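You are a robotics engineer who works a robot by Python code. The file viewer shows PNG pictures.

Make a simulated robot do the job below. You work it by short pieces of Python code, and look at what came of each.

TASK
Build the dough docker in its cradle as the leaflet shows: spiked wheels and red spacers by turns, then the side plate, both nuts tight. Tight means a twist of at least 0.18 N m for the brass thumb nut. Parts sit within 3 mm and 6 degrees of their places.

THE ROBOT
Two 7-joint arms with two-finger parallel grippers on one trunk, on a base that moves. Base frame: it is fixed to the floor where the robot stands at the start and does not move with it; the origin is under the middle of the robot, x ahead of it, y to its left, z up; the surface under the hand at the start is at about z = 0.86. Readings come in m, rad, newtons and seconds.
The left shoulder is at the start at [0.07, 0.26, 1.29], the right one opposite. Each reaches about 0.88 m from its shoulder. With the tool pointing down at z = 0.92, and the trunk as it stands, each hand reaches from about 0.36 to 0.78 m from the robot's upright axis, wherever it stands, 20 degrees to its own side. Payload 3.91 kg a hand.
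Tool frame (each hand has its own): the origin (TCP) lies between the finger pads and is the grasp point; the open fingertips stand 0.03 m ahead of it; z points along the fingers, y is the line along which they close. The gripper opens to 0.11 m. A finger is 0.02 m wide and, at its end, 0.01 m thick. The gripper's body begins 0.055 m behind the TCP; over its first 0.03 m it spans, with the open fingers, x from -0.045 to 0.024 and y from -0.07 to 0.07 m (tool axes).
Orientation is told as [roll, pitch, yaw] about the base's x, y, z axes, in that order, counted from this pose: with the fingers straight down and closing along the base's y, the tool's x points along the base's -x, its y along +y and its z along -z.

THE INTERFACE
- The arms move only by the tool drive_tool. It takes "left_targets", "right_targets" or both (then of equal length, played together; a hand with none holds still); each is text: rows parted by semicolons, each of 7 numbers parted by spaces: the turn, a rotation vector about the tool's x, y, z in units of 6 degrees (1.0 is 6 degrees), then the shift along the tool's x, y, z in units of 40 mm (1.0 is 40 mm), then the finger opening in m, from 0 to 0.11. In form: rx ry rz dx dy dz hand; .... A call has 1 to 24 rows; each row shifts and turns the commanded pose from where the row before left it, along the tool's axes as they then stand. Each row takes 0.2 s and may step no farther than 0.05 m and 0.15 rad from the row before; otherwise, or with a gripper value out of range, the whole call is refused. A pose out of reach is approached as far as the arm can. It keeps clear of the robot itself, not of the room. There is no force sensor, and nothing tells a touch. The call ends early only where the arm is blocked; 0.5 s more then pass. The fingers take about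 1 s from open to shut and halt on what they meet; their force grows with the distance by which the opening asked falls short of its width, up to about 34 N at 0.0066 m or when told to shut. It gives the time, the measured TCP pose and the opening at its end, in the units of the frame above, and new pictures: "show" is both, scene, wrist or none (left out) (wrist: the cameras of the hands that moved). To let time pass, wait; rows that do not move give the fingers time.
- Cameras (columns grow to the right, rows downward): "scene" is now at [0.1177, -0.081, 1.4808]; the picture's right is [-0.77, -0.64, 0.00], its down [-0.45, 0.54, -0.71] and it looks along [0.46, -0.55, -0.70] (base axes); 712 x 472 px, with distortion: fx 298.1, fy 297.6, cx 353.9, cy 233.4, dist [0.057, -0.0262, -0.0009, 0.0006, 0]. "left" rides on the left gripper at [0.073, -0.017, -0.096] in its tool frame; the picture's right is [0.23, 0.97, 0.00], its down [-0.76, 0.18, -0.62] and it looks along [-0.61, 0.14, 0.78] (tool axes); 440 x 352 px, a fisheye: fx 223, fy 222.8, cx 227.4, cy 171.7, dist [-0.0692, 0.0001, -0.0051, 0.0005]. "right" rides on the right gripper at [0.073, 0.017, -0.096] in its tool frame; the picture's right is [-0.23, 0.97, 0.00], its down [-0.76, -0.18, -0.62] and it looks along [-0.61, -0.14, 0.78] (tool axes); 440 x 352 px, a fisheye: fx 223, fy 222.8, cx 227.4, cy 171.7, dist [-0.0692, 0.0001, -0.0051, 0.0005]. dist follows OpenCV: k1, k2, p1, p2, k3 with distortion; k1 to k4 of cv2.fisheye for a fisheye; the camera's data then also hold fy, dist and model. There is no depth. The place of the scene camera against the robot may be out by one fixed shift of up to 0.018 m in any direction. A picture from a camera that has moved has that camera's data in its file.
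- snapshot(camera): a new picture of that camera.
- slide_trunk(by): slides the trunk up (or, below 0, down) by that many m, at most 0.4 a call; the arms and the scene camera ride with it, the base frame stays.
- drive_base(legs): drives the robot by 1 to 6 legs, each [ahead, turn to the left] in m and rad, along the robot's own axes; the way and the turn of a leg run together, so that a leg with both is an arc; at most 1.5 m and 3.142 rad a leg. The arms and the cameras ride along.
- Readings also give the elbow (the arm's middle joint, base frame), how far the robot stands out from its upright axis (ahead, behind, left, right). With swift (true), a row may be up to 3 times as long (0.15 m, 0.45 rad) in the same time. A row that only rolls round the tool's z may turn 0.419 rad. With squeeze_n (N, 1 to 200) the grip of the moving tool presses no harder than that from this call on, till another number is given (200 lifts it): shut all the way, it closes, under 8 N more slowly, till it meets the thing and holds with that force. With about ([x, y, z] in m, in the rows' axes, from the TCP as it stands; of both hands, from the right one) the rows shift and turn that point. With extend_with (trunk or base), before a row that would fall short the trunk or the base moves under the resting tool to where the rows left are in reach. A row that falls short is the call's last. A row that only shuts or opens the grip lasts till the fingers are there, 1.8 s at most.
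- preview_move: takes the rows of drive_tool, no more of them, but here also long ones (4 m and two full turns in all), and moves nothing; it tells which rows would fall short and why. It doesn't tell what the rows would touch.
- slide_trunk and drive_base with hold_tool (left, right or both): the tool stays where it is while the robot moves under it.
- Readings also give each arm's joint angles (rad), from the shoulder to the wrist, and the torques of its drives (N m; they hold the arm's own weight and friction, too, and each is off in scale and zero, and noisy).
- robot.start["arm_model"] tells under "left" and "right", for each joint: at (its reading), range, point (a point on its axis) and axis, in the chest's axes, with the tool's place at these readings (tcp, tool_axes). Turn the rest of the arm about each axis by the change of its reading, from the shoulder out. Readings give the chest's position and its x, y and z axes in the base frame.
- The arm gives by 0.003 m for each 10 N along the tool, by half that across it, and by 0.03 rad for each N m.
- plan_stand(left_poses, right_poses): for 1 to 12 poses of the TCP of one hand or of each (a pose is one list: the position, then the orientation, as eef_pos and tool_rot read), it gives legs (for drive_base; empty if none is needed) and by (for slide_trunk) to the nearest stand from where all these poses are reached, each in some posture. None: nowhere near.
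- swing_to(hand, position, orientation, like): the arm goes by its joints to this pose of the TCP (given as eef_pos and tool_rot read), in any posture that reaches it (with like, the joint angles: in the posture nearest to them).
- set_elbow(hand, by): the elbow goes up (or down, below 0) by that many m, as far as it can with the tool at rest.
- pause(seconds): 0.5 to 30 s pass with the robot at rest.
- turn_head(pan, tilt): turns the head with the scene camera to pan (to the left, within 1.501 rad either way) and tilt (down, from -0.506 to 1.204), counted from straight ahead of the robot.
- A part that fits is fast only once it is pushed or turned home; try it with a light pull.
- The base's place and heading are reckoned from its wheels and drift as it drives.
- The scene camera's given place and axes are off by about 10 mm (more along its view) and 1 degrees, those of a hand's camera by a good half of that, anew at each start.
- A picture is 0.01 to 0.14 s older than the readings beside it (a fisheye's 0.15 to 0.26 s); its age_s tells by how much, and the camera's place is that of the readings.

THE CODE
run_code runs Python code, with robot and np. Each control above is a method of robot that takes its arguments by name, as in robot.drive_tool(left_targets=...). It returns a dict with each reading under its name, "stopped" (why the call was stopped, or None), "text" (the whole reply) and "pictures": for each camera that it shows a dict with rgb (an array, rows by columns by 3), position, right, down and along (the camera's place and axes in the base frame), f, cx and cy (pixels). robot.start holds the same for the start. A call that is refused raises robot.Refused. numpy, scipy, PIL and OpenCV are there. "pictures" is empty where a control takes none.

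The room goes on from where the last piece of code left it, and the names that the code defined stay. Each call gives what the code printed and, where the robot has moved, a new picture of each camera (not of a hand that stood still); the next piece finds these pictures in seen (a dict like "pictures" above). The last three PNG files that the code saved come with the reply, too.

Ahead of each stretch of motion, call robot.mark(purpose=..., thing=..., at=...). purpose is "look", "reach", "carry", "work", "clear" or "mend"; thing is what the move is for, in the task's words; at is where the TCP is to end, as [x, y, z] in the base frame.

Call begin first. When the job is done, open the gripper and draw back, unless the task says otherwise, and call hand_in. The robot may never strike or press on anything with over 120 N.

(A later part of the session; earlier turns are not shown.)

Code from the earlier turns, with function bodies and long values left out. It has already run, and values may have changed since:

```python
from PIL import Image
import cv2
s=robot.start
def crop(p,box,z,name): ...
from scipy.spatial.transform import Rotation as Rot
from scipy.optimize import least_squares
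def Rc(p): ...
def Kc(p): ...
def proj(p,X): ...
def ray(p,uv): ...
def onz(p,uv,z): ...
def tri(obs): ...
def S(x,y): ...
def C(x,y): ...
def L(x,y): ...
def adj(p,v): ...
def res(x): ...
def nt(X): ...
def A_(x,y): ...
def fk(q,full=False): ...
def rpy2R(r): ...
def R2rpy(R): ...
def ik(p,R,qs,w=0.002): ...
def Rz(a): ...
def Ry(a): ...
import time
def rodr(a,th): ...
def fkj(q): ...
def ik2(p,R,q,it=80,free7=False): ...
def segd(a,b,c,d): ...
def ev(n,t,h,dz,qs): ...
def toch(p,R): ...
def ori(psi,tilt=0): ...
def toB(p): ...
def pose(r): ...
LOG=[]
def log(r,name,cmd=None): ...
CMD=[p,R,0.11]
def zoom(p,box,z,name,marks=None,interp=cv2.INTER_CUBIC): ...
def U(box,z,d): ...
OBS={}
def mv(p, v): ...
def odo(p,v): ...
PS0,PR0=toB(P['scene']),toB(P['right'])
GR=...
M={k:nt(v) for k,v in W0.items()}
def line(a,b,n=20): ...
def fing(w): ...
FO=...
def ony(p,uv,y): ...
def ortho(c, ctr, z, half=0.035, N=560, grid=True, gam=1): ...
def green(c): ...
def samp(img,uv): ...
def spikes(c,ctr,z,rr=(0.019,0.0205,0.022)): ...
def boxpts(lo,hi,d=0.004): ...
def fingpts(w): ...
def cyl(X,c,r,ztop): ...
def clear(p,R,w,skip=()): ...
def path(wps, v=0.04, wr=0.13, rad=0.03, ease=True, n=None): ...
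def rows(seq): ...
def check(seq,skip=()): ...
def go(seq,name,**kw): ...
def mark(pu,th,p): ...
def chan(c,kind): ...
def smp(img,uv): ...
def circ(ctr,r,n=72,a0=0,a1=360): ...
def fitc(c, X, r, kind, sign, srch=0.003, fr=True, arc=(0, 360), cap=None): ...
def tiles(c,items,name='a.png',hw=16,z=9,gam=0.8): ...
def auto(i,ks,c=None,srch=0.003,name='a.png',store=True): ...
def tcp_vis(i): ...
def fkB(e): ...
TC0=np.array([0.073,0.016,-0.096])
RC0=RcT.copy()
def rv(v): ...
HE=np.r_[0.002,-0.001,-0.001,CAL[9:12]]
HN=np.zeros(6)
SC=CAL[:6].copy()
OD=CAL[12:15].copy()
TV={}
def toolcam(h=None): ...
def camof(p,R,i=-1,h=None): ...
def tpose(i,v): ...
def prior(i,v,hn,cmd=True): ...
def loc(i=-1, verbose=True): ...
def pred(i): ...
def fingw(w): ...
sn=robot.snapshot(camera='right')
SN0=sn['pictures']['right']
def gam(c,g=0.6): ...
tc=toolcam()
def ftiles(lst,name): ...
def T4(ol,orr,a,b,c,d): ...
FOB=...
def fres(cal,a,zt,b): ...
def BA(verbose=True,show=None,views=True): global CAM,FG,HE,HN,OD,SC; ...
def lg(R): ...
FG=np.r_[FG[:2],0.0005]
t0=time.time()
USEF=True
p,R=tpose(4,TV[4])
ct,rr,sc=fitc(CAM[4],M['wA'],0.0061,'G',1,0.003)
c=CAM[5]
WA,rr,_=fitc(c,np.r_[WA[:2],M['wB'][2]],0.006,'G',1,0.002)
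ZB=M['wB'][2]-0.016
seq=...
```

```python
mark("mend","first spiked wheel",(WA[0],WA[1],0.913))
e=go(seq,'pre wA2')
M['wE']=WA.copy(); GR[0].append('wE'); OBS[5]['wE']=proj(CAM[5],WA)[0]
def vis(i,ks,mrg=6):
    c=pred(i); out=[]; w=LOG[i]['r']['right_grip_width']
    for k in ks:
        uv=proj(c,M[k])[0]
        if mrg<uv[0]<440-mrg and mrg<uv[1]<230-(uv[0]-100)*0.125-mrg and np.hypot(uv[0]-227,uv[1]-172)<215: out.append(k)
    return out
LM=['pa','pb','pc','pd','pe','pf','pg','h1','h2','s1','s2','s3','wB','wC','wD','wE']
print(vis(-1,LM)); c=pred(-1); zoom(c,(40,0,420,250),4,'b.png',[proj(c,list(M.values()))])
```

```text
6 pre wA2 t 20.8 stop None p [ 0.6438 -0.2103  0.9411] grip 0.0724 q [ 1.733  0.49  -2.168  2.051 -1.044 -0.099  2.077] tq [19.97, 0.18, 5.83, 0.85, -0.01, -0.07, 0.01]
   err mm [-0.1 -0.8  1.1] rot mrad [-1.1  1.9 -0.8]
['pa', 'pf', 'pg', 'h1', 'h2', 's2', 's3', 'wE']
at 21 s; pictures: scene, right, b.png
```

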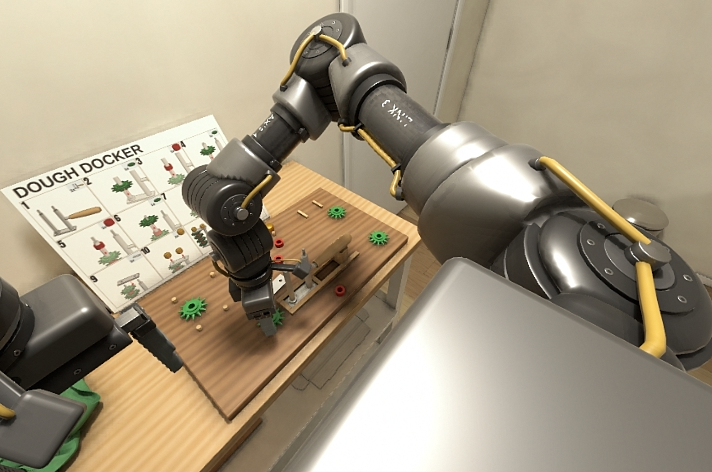

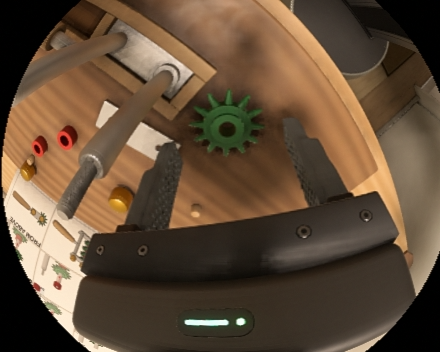

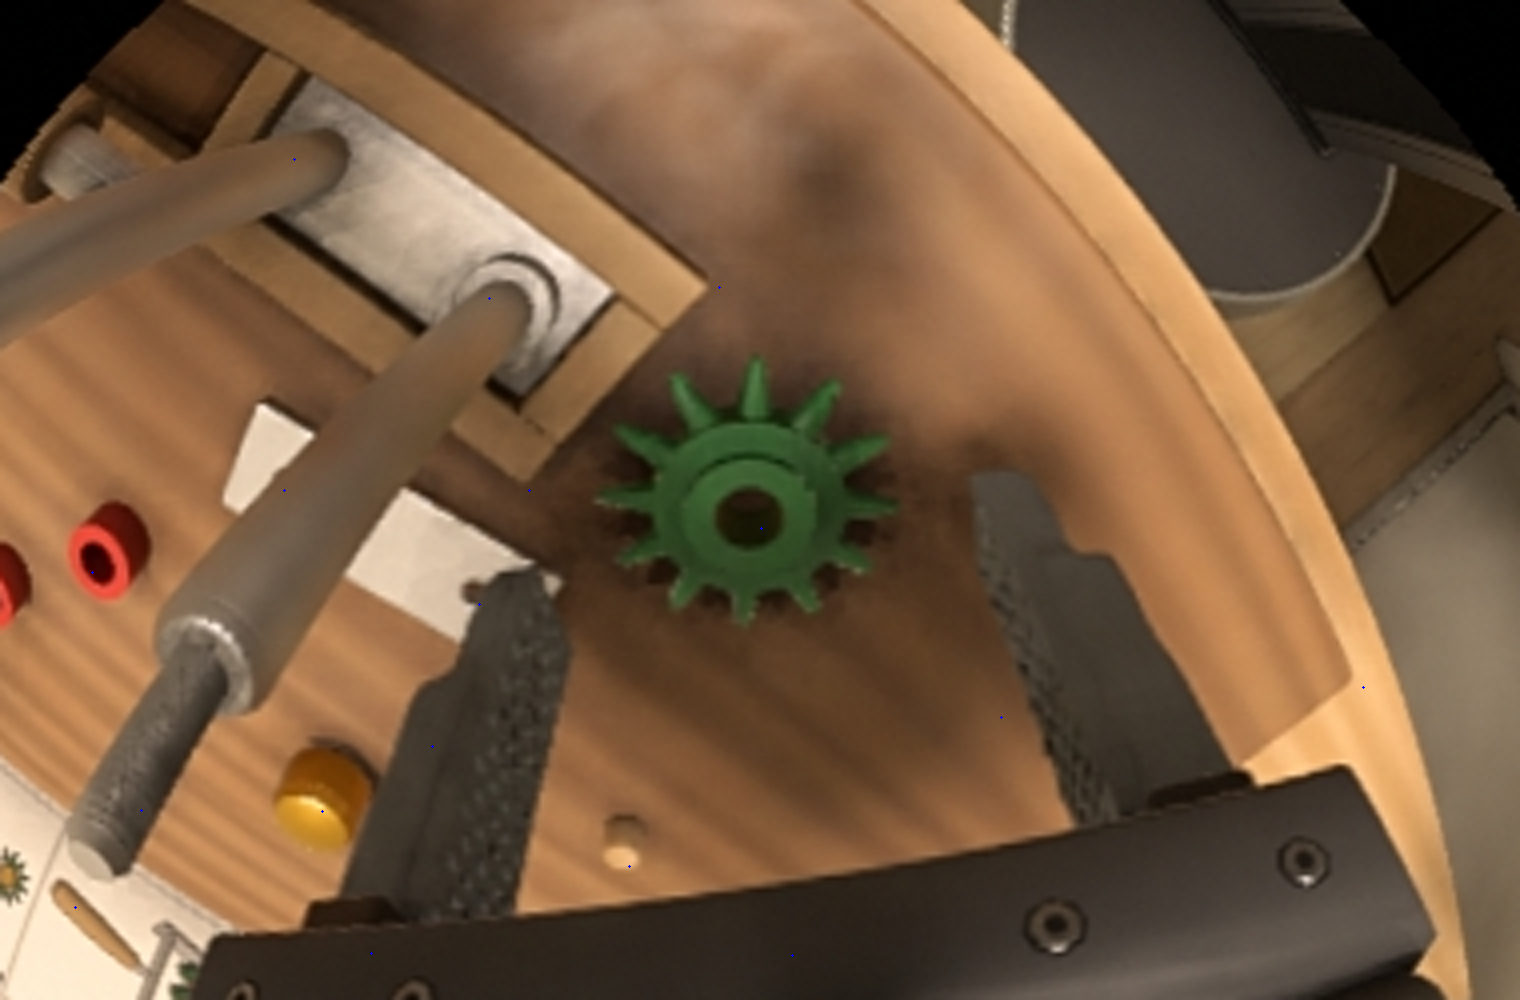

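```python
OBS[6]=U((40,0),4,dict(k1=(522,483),k2=(708,288),c1=(1354,679),axtop=(87,858),wE=(749,518),pb=(622,853),s3=(96,563)))
BA(show=['axtop','wE','h1','s1','pa','k1','c1'])
auto(6,['wE','pb','s3'],CAM[6],0.001,None)
ct,rr,_=fitc(CAM[6],M['axtop'],0.0022,'lum',-1,0.0005); print(ct,rr)
zoom(CAM[6],(45,130,125,230),12,'a.png',[proj(CAM[6],circ(ct,rr,24))])
```

```text
cost 73.9 hand [ 0.076   0.0151 -0.0974] [-0.0127  0.0064  0.0013] sd [0.0005 0.0003 0.0009 0.0015 0.0019 0.0016] finger [0.0098 0.0296 0.0006] [0.0001 0.0007 0.0003]
0 [ 2.3  0.6 -1.2 -0.1 -0.3  0.2] 
1 [-1.1  1.6 -1.2  0.1  0.8 -0.3] [-0.7 -0.1  0.4  6.  -1.9 -0.9]
2 [ 1.5 -1.1  0.1  0.  -0.   0.1] [ 0.6 -1.2 -1.6  2.8 -0.2 -0.7]
3 [ 0.9  0.1  0.6  0.2 -0.6 -0.2] [ 0.8  0.6 -0.3  2.5  2.9  1.1]
4 [ 0.  -0.3  0.8  0.3 -0.5  0.2] [ 0.7  1.1 -0.   2.6  3.  -0.5]
5 [-0.4  0.2 -0.5 -0.9  1.   1.2] [-0.3 -2.2 -0.3  1.4  3.7 -1.3]
6 [-0.5  1.9  3.  -0.2  0.5  0. ] [-0.6  1.1  4.1 -1.4  2.5 -0.8]
axtop [ 0.6445 -0.2701  1.0153] [0.4 0.5 1.1]
c1 [ 0.5602 -0.049   0.881 ] [0.7 1.1 1.4]
h1 [ 0.7008 -0.2364  0.8875] [0.6 0.6 1.6]
k1 [ 0.6699 -0.2449  0.8921] [0.5 0.5 1.3]
pa [ 0.7398 -0.2241  0.8917] [0.6 0.7 1.3]
s1 [ 0.5807 -0.3548  0.8946] [0.6 0.6 1.4]
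wE [ 0.6442 -0.21    0.898 ] [0.4 0.6 1.3]
wE [0.04 0.02] r 6.01 0.71
pb [1.46 0.56] r 4.7 0.52
s3 [-0.33  0.44] r 5.66 0.77
[ 0.6454 -0.2699  1.0153] 0.0025559860368812404
at 21 s; pictures: a.png
```

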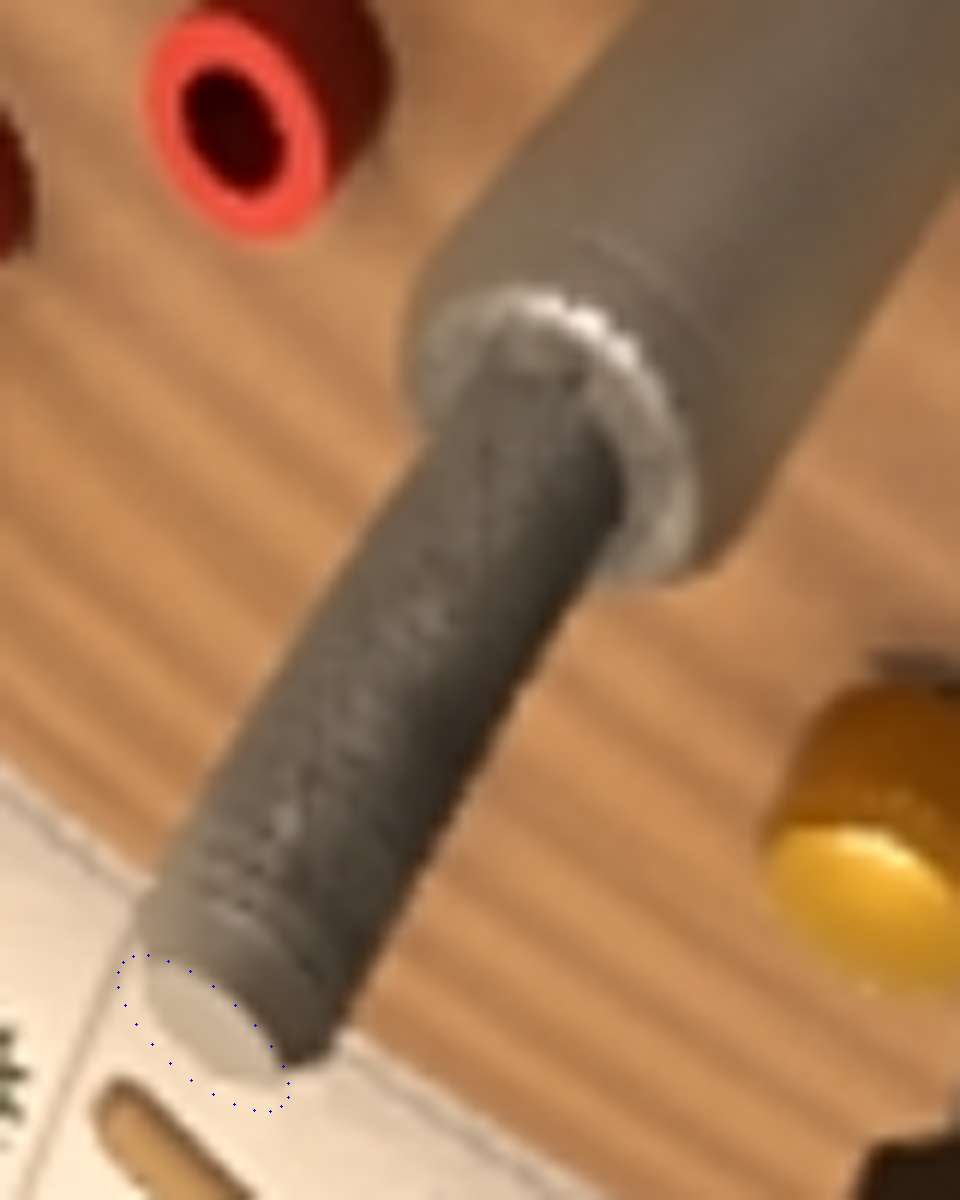

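```python
print([(e['name'],e['cam']['age_s']) for e in LOG])
r=robot.pause(seconds=0.5); e=log(r,'pre wA2 rest',(CMD[0].copy(),CMD[1].copy()))
a=zoom(LOG[6]['cam'],(45,130,125,230),8,None); b=zoom(LOG[7]['cam'],(45,130,125,230),8,None)
Image.fromarray(np.hstack([a,b])).save('a.png')
```

```text
[('start1', 0.262), ('over axle', 0.246), ('pre wA', 0.259), ('at wA', 0.231), ('grip wA', 0.237), ('hover1', 0.241), ('pre wA2', 0.238)]
7 pre wA2 rest t 21.3 stop None p [ 0.6434 -0.2102  0.9414] grip 0.0724 q [ 1.735  0.492 -2.168  2.053 -1.044 -0.099  2.077] tq [20.19, 0.24, 5.85, 0.76, -0.07, 0.05, 0.04]
   err mm [-0.5 -0.7  1.4] rot mrad [0.8 3.1 0.2]
at 21 s; pictures: scene, a.png
```

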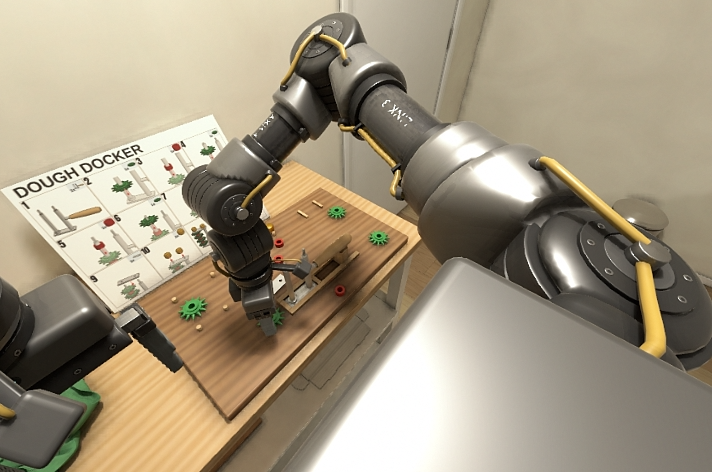

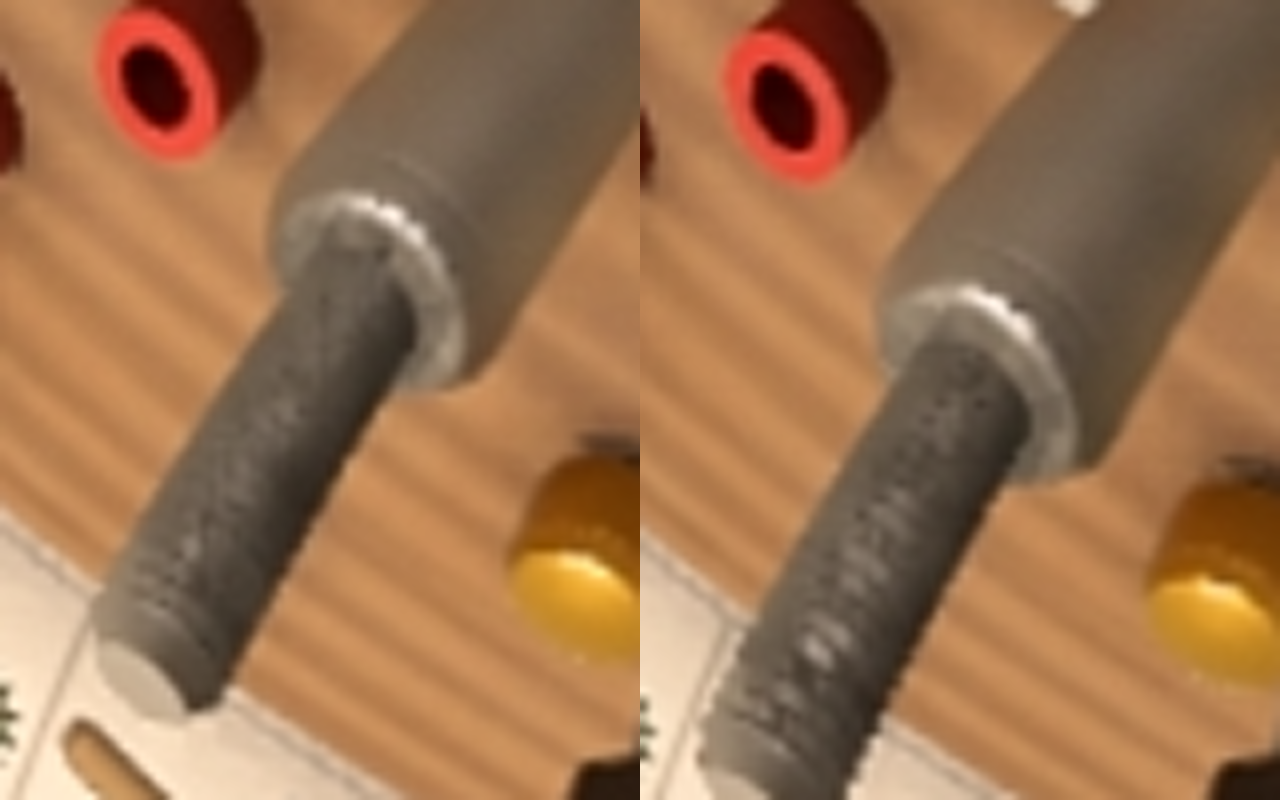

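```python
STALE={2:(np.array([0,0,1.]),0.004,0.003),3:(np.array([0,0,1.]),0.0018,0.0015),6:(np.array([0,0,1.]),0.003,0.003),0:(np.array([-1.,0,0]),0.0,0.003)}
def prior(i,v,hn,cmd=True):
    e=LOG[i]; v=np.array(v); ex=[]
    if i in STALE:
        d,m,sg=STALE[i]; a=v[:3]@d; v[:3]=v[:3]-d*a+d*(a-m)*0.0005/sg
    p,R=tpose(i,v)
    r=[v[:3]/0.0008,v[3:]/0.0012,(p+R@(TC0+hn[:3])-e['cam']['position'])/0.0009,lg(R@RC0@rv(hn[3:])@Rc(e['cam']).T)/0.0012]
    if e['cmd'] is not None and cmd: r+=[(p-e['cmd'][0])/0.0015,lg(R@e['cmd'][1].T)/0.005]
    return np.concatenate(r)
auto(7,['wE','pb','s3','s2'],None,0.002)
c=pred(7); zoom(c,(40,0,420,250),4,'b.png')
```

```text
wE [1.04 0.43] r 6.06 0.77
pb [3.13 1.16] r 4.69 0.49
s3 [ 1.31 -0.01] r 5.64 0.75
s2 [ 1.06 -0.03] r 5.55 0.67
at 21 s; pictures: a.png, b.png
```

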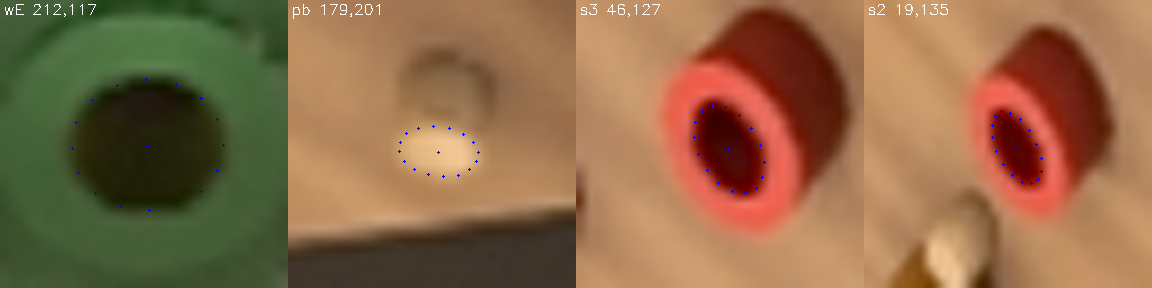

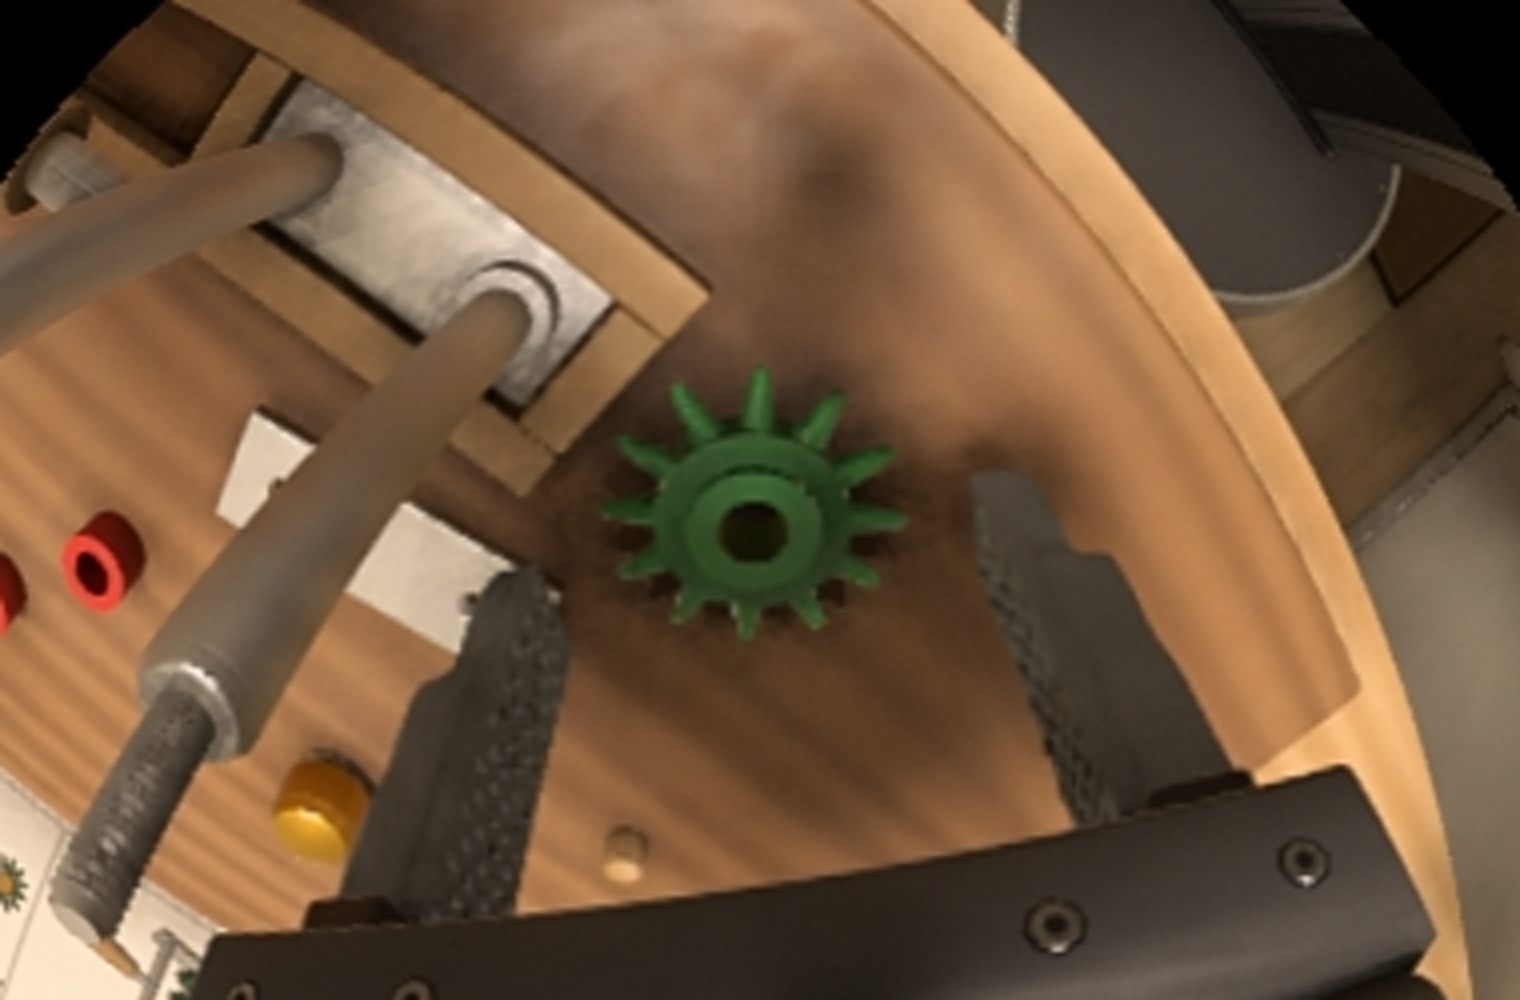

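```python
OBS[7].update(U((40,0),4,dict(k1=(521,496),k2=(711,296),c1=(1362,692),axtop=(74,921))))
USEF=False; BA(show=['axtop','wE'],views=0); USEF=True
BA(show=['axtop','posttop','wE','h1','s1','s3','pa','k1','c1'])
p,R=tpose(4,TV[4]); ct,rr,sc=fitc(CAM[4],M['wA'],0.0061,'G',1,0.003); print('wheel top in tool at the first grip',R.T@(ct-p))
a=M['axtop']; c=CAM[7]
ms=[proj(c,circ(a-[0,0,dz],rr,24)) for dz,rr in((0,0.002),(0.001,0.0028),(0.018,0.0045),(0.020,0.0055))]
zoom(c,(45,140,125,240),12,'a.png',ms)
ms=[proj(c,circ([a[0],a[1],z],rr,36)) for z,rr in((0.889,0.0055),(0.889,0.009))]+[proj(c,circ([M['posttop'][0],M['posttop'][1],0.886],0.007,36))]
zoom(c,(90,10,230,130),10,'b.png',ms)
```

```text
cost 60.6 hand [ 0.0758  0.0158 -0.1015] [-0.0117  0.0066 -0.0007] sd [0.0007 0.0006 0.002  0.0018 0.0022 0.0027] finger [0.0095 0.03   0.0005] [0.001  0.0006 0.0005]
axtop [ 0.644  -0.2701  1.0209] [0.6 0.6 2.1]
wE [ 0.6436 -0.2105  0.904 ] [0.6 0.5 2.2]
S1 {'s3': [-0.1, 0.8]}
S0 {'wA': [-0.2, 0.7], 'c1': [-0.2, 0.9]}
cost 71.5 hand [ 0.0763  0.0152 -0.0978] [-0.0125  0.0063  0.0011] sd [0.0004 0.0003 0.0009 0.0015 0.0019 0.0017] finger [0.0098 0.0296 0.0008] [0.0001 0.0007 0.0002]
0 [ 3.3  0.9 -1.2  0.1 -0.2  0.4] 
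1 [-1.   1.3 -1.1  0.3  0.9 -0.4] [-0.6 -0.4  0.5  6.1 -1.8 -1. ]
2 [ 1.4 -1.5  1.3  0.1  0.3  0.1] [ 0.5 -1.6 -0.4  2.9  0.1 -0.7]
3 [ 0.9 -0.3  2.   0.2 -0.4 -0.1] [0.8 0.2 1.1 2.5 3.1 1.2]
4 [ 0.3 -0.4  1.6  0.5 -0.4  0.3] [ 0.9  1.   0.8  2.7  3.  -0.4]
5 [-0.4  0.2 -0.  -0.5  0.8  1.3] [-0.4 -2.2  0.2  1.9  3.5 -1.2]
6 [-0.3  1.5  4.4 -0.8  1.3 -0.1] [-0.4  0.7  5.5 -1.9  3.3 -0.9]
7 [ 0.2  0.4 -0.5 -1.8 -0.4 -0.3] [-0.3 -0.3  0.9 -1.   2.7 -0.1]
axtop [ 0.6445 -0.2706  1.0172] [0.4 0.4 1.1]
c1 [ 0.5604 -0.05    0.8831] [0.6 1.2 1.4]
h1 [ 0.7006 -0.2371  0.89  ] [0.6 0.6 1.5]
k1 [ 0.6699 -0.2456  0.8941] [0.5 0.5 1.3]
pa [ 0.7392 -0.2249  0.8948] [0.6 0.6 1.3]
posttop [ 0.6443 -0.32    1.0172] [0.5 0.5 1.1]
s1 [ 0.5811 -0.3549  0.8961] [0.6 0.6 1.3]
s3 [ 0.7562 -0.3229  0.8961] [0.7 0.6 1.3]
wE [ 0.6441 -0.2107  0.9001] [0.4 0.5 1.3]
S1 {'s3': [-0.1, 0.8]}
S0 {'wA': [-0.2, 0.8], 'c1': [-0.2, 0.9]}
wheel top in tool at the first grip [ 0.0016 -0.0003  0.0151]
at 21 s; pictures: a.png, b.png
```

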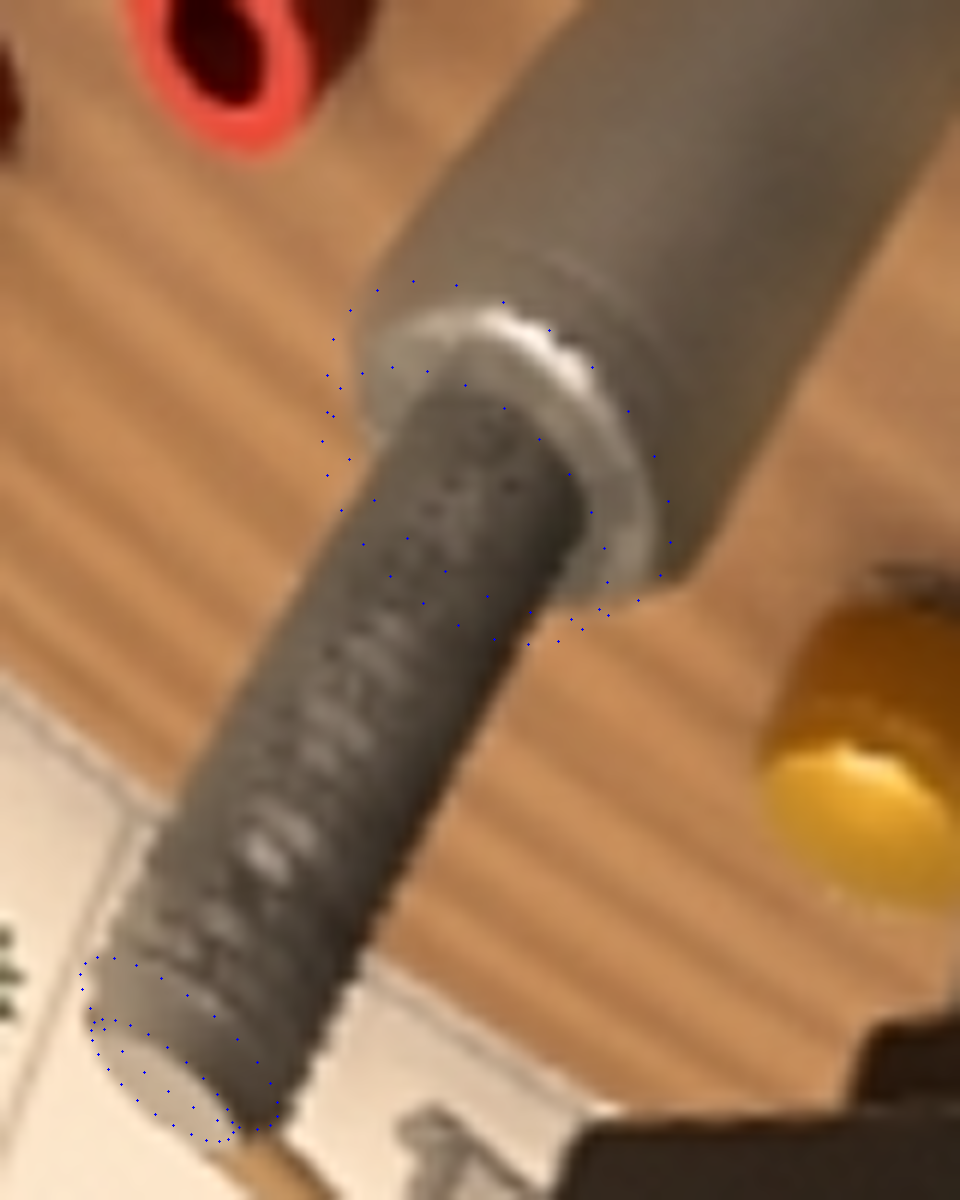

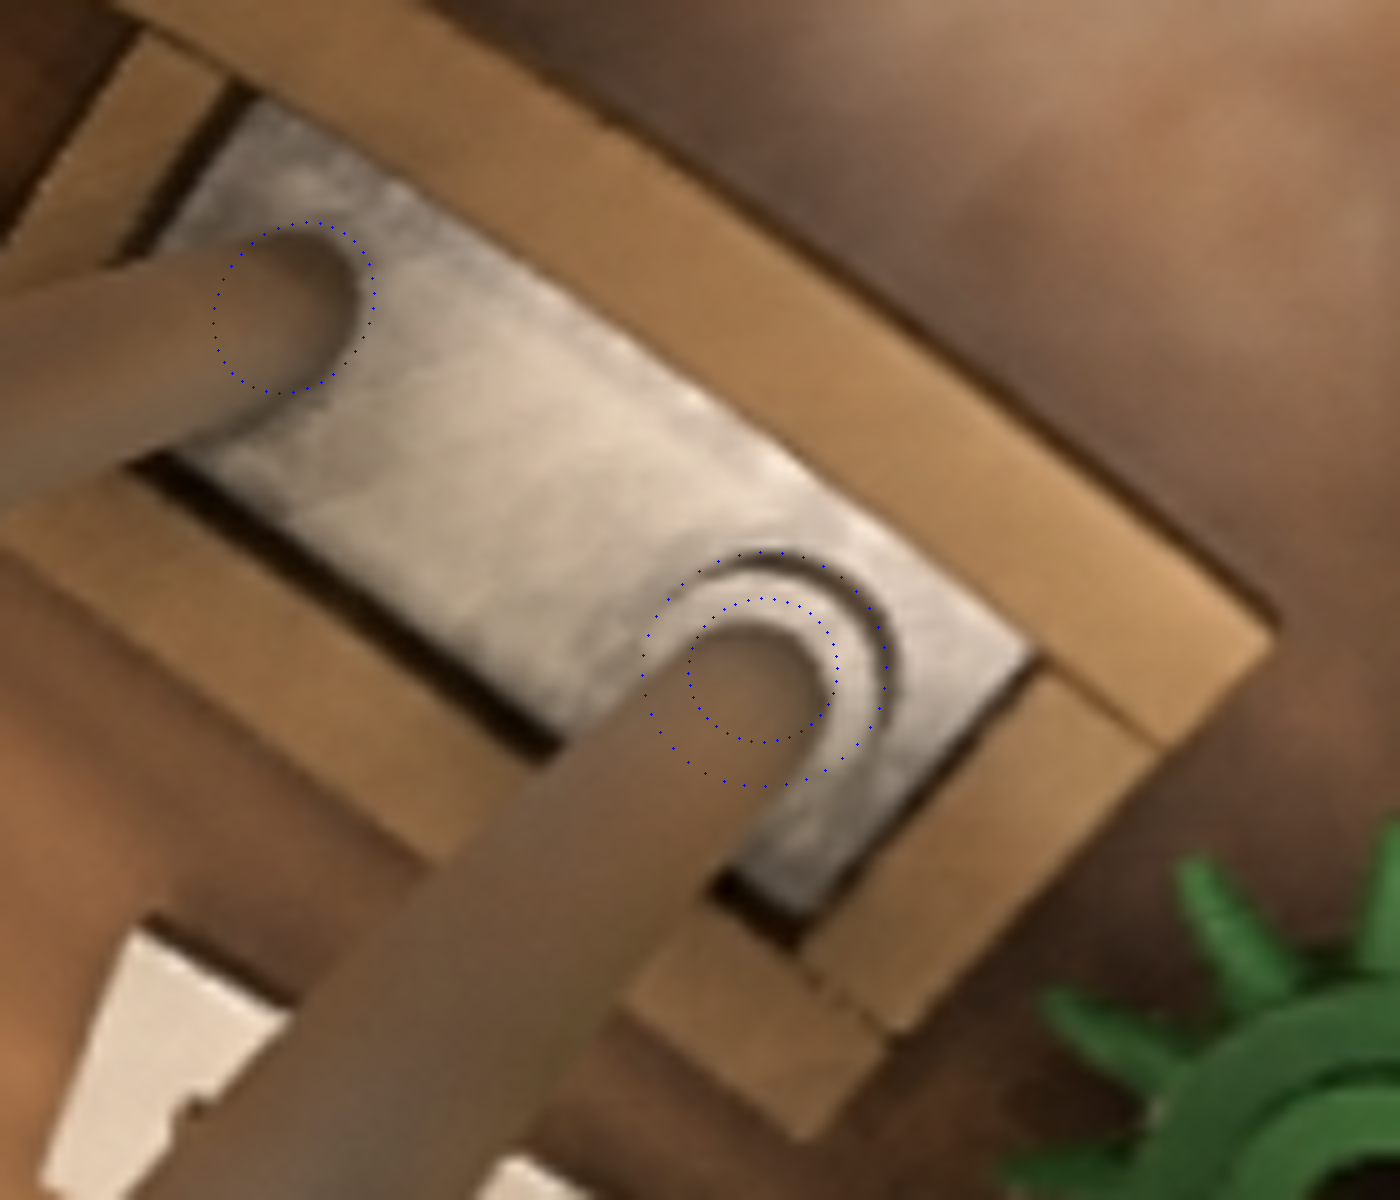

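```python
def footprint(ctr,psi,w,z):
    R=ori(psi); out=[]
    for sy in(1,-1):
        P4=[np.array([sx*0.0098,sy*y,0]) for sx,y in((1,w/2),(1,w/2+0.0105),(-1,w/2+0.0105),(-1,w/2),(1,w/2))]
        out+= [line(P4[i],P4[i+1],14)@R.T+[ctr[0],ctr[1],z] for i in range(4)]
    return np.concatenate(out)
def orthom(c,ctr,z,half,N,ms,g=0.8,grid=False):
    im=ortho(c,ctr,z,half,N,grid,g)
    for m in ms:
        for X in np.atleast_2d(m): cv2.circle(im,(int(round((N-1)/2*(1-(X[1]-ctr[1])/half))),int(round((N-1)/2*(1-(X[0]-ctr[0])/half)))),1,(0,0,255),-1)
    return im
a=M['wE']; print(spikes(CAM[7],a,a[2]-0.008,(0.022,0.024,0.026)))
Image.fromarray(orthom(CAM[5],a,M['h1'][2],0.07,1100,[footprint(a,57,0.063,0.89)])).save('a.png')
```

```text
(np.int64(12), np.float64(11.52197011311849))
at 21 s; pictures: a.png
```

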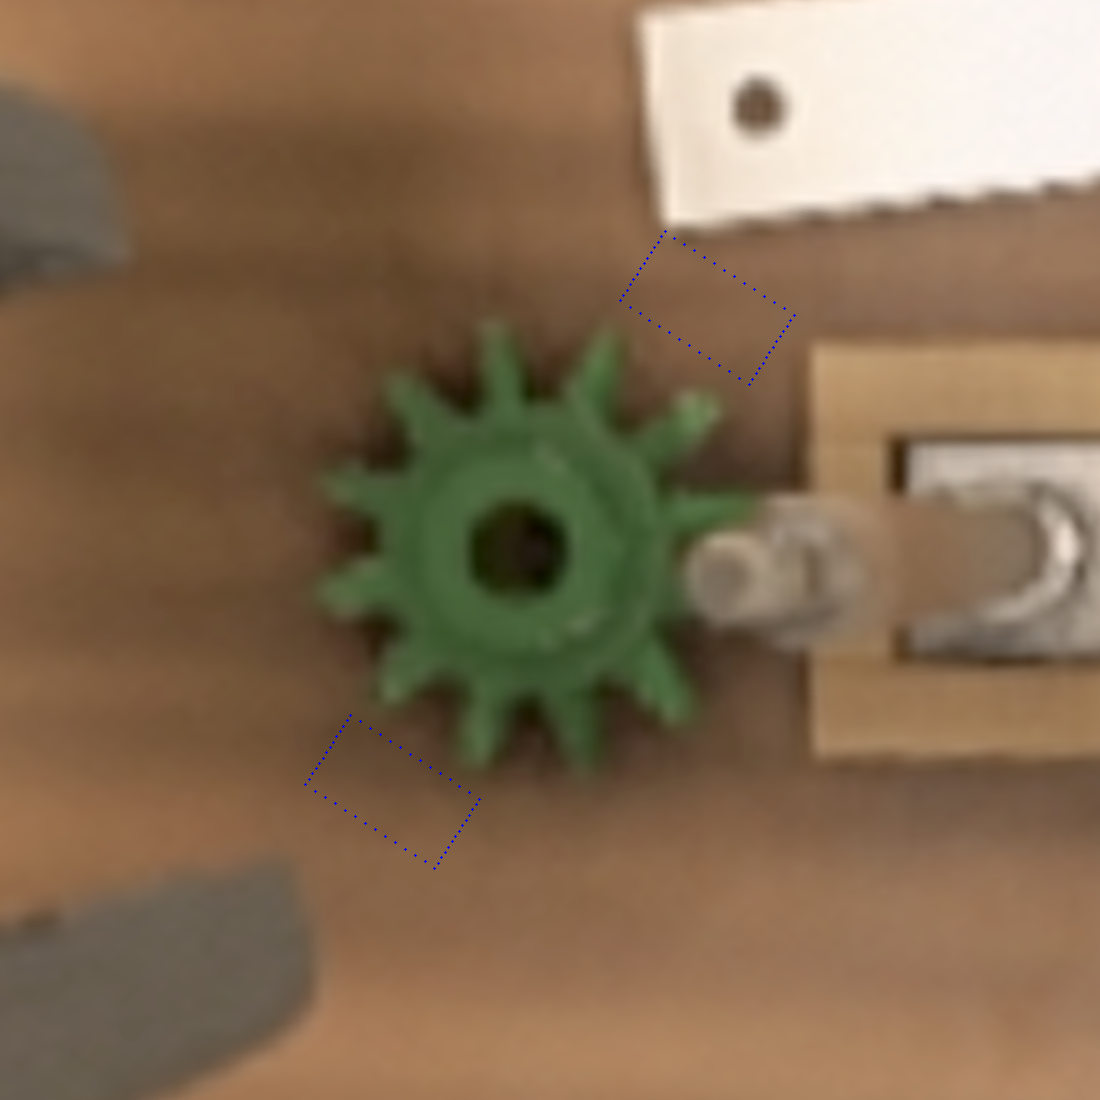

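```python
def setw(seq,w): return [(a,b,w) for a,b,_ in seq]
def hold(seq,n=2): return seq+[seq[-1]]*n
ZB=M['wB'][2]-0.016; p,R=tpose(7,TV[7]); off=p-CMD[0]; print(ZB,off)
Rg=ori(56.7); tgt=np.array([a[0],a[1],ZB+0.0015+FG[1]])+Rg@[0,0.0005,0]
c_=tgt-off*0.6
seq=hold(setw(path([(c_+[0,0,0.014],Rg,0),(c_,Rg,0)],v=0.009,rad=0.005),0.061))
check(seq); e=go(seq,'at wA2')
auto(-1,['wE','pb','s3','s2'],None,0.002); c=pred(-1); zoom(c,(40,0,420,250),4,'b.png',[proj(c,list(M.values()))])
```

```text
0.8841138253342563 [-0.0003 -0.0003  0.0009]
7 rows; nearest mm: [('body-axle', 9), ('fing-stack', 12), ('cam-axle', 27), ('fing-axle', 35)]
8 at wA2 t 22.7 stop None p [ 0.6427 -0.2097  0.9151] grip 0.0611 q [ 1.672  0.483 -2.178  2.007 -1.023 -0.14   2.051] tq [19.86, 0.09, 5.74, 1.34, -0.11, 0.05, 0.09]
   err mm [-1.2  0.5  0.4] rot mrad [-1.4  3.3 -4.5]
wE [-0.31  0.2 ] r 6.05 0.74
pb [0.79 0.14] r 5.12 0.1
s3 [-0.56  0.56] r 5.62 0.72
s2 [-0.51  0.25] r 5.51 0.63
at 23 s; pictures: scene, right, a.png, b.png
```

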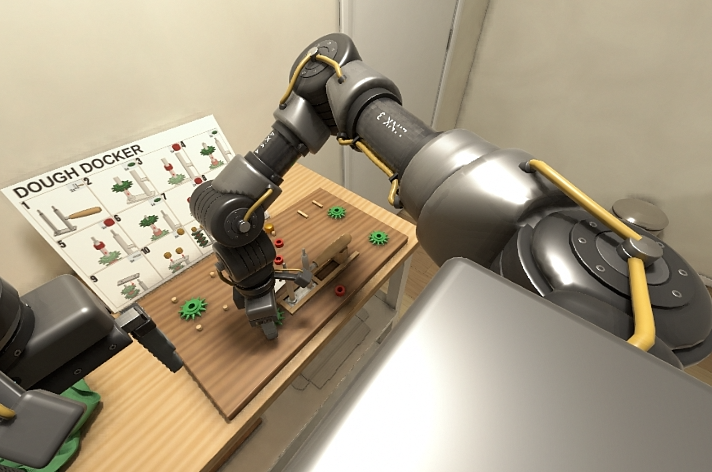

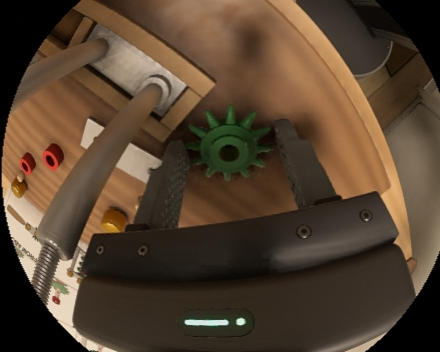

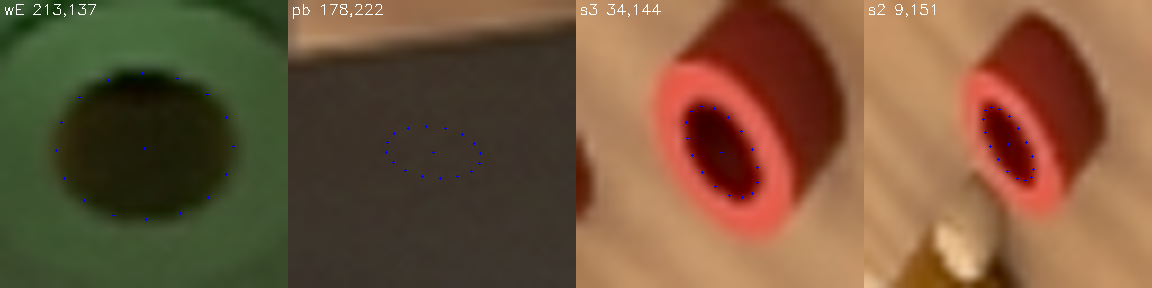

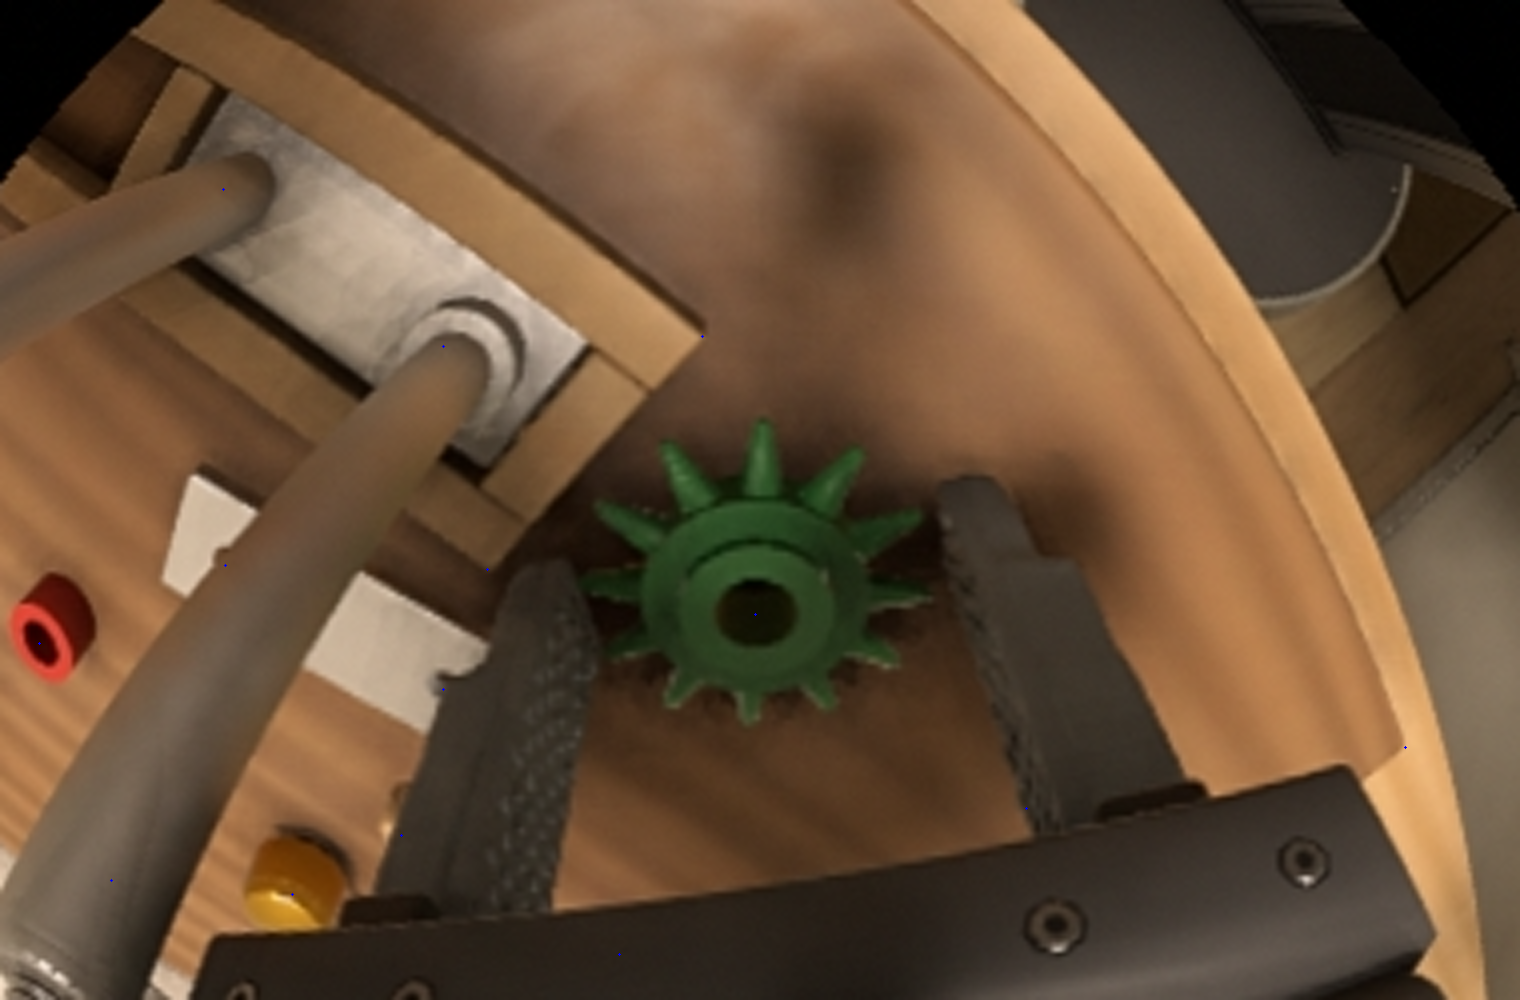

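```python
del OBS[8]['pb']
OBS[8].update(U((40,0),4,dict(k1=(489,570),k2=(704,335),c1=(1404,746))))
BA(show=['axtop','wE'],views=3)
p,R=tpose(8,TV[8]); print('wheel top in tool',R.T@(M['wE']-p)*1e3,'tips over board',(p[2]-FG[1]-(M['wE'][2]-0.016))*1e3, spikes(CAM[8],M['wE'],M['wE'][2]-0.008,(0.022,0.024,0.026)),np.degrees(np.arctan2(R[1,1],R[0,1]))%30)
c=CAM[8]; w=M['wE']
ph=spikes(CAM[8],w,w[2]-0.008,(0.022,0.024,0.026))[1]; th=np.radians(ph+30*np.arange(12))
zoom(gam(c,0.7),(165,95,300,195),11,'a.png',[proj(c,np.c_[w[0]+0.029*np.cos(th),w[1]+0.029*np.sin(th),np.full(12,w[2]-0.008)]),proj(c,circ(w,0.012,36)),proj(c,circ(w-[0,0,0.003],0.0185,36))])
```

```text
cost 75.0 hand [ 0.0762  0.0151 -0.0977] [-0.0123  0.0064  0.0012] sd [0.0004 0.0003 0.001  0.0015 0.0018 0.0017] finger [0.0098 0.0296 0.0007] [0.0001 0.0007 0.0002]
6 [-0.3  1.5  4.3 -0.8  1.2 -0.1] [-0.4  0.7  5.4 -1.9  3.2 -0.9]
7 [ 0.1  0.4 -0.6 -1.9 -0.5 -0.3] [-0.4 -0.3  0.8 -1.1  2.6 -0.1]
8 [ 1.1 -0.  -0.  -0.1  0.2  0.1] [-0.1  0.5  0.4 -1.5  3.5 -4.4]
axtop [ 0.6446 -0.2705  1.017 ] [0.4 0.4 1.1]
wE [ 0.6441 -0.2106  0.8999] [0.4 0.5 1.2]
S1 {'s3': [-0.1, 0.8]}
S0 {'wA': [-0.2, 0.8], 'c1': [-0.3, 0.9]}
wheel top in tool [ 0.5024 -0.8003 15.1256] tips over board 1.5145450345845912 (np.int64(12), np.float64(11.670579274495443)) 26.44545426686406
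at 23 s; pictures: a.png
```

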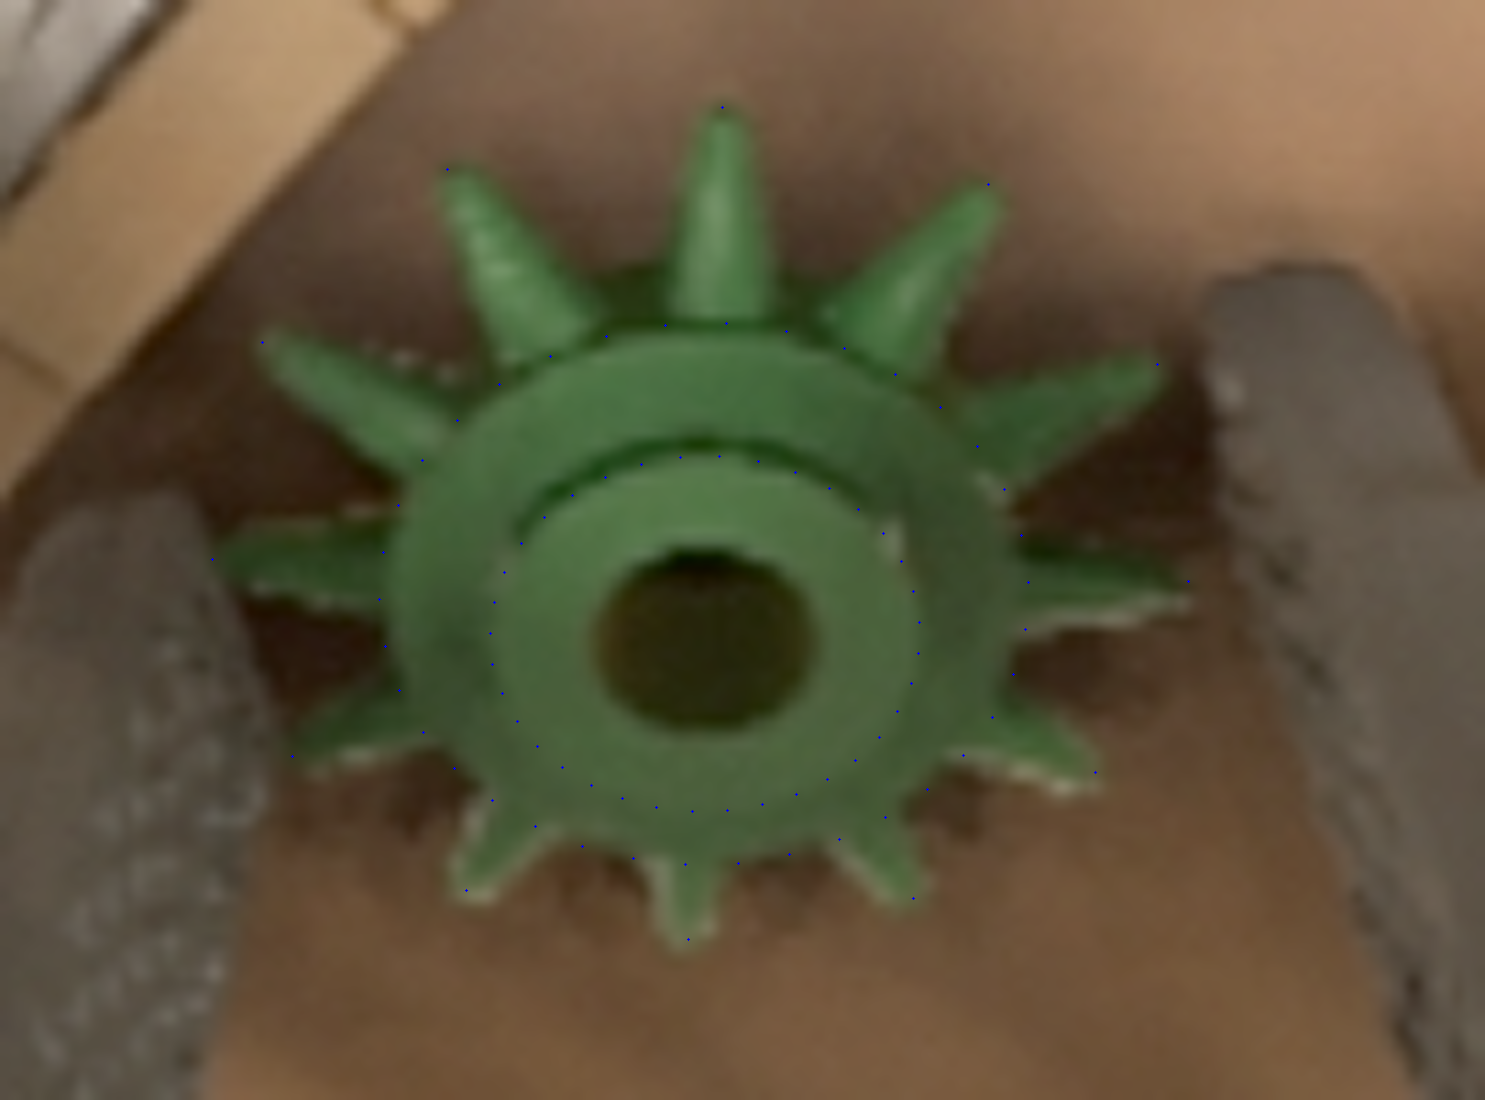

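```python
c_=CMD[0]+R@np.array([0.0008,-0.0005,0.0003])
e=go([(c_,CMD[1],0.061),(c_,CMD[1],0.0)],'grip wA2',squeeze_n=8)
def held(i,z0,rb=0.006,kind='G',guess=(0,0)):
    # bore of the held part in the tool frame, at tool depth z0 (hand upright)
    tc=toolcam(); tc['rgb']=LOG[i]['cam']['rgb']; ct,rr,sc=fitc(tc,np.array([guess[0],guess[1],z0]),rb,kind,1,0.003); return ct,rr,tc
ct,rr,tc=held(-1,0.0148); print(ct*1e3,rr)
ims=[zoom(gam(tc,0.7),(170,95,290,195),6,None)]
e=go(hold([(c_+[0,0,0.005],CMD[1],0.0)],3),'test lift')
ct,rr,tc=held(-1,0.0148); print(ct*1e3,rr); ims.append(zoom(gam(tc,0.7),(170,95,290,195),6,None))
for k in range(2):
    r=robot.pause(seconds=1.0); e=log(r,'test hold',(CMD[0].copy(),CMD[1].copy()))
    ct,rr,tc=held(-1,0.0148); print(ct*1e3,rr); ims.append(zoom(gam(tc,0.7),(170,95,290,195),6,None))
Image.fromarray(np.vstack([np.hstack(ims[:2]),np.hstack(ims[2:])])).save('a.png')
```

```text
9 grip wA2 t 24.0 stop None p [ 0.6437 -0.2103  0.9143] grip 0.0562 q [ 1.672  0.487 -2.178  2.012 -1.021 -0.147  2.051] tq [18.37, -0.5, 5.12, 0.45, -0.15, 0.04, 0.04]
   err mm [-0.2  0.8 -0.1] rot mrad [-0.3 -2.2 -2.5]
[ 0.0174 -0.1684 14.8   ] 0.00600769398192663
10 test lift t 24.9 stop None p [ 0.6445 -0.2115  0.9182] grip 0.0562 q [ 1.679  0.489 -2.175  2.019 -1.028 -0.141  2.056] tq [20.2, -0.62, 5.69, 0.57, -0.05, 0.01, 0.05]
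   err mm [ 0.6 -0.3 -1.2] rot mrad [-0.3 -2.2 -2.5]
[ 0.0262 -0.2043 14.8   ] 0.006028429140171845
11 test hold t 25.9 stop None p [ 0.6446 -0.2114  0.9182] grip 0.0562 q [ 1.679  0.489 -2.175  2.019 -1.028 -0.141  2.056] tq [19.91, -0.23, 5.86, 0.84, -0.06, -0.01, 0.04]
   err mm [ 0.7 -0.2 -1.2] rot mrad [-0.3 -2.2 -2.5]
[ 0.0346 -0.1969 14.8   ] 0.006027675589011823
12 test hold t 26.9 stop None p [ 0.6446 -0.2114  0.9182] grip 0.0562 q [ 1.679  0.489 -2.175  2.019 -1.028 -0.141  2.056] tq [19.87, 0.0, 5.88, 0.83, -0.06, -0.02, 0.03]
   err mm [ 0.7 -0.2 -1.2] rot mrad [-0.3 -2.2 -2.5]
[-0.0072 -0.2557 14.8   ] 0.006081300398344348
at 27 s; pictures: scene, right, a.png
```

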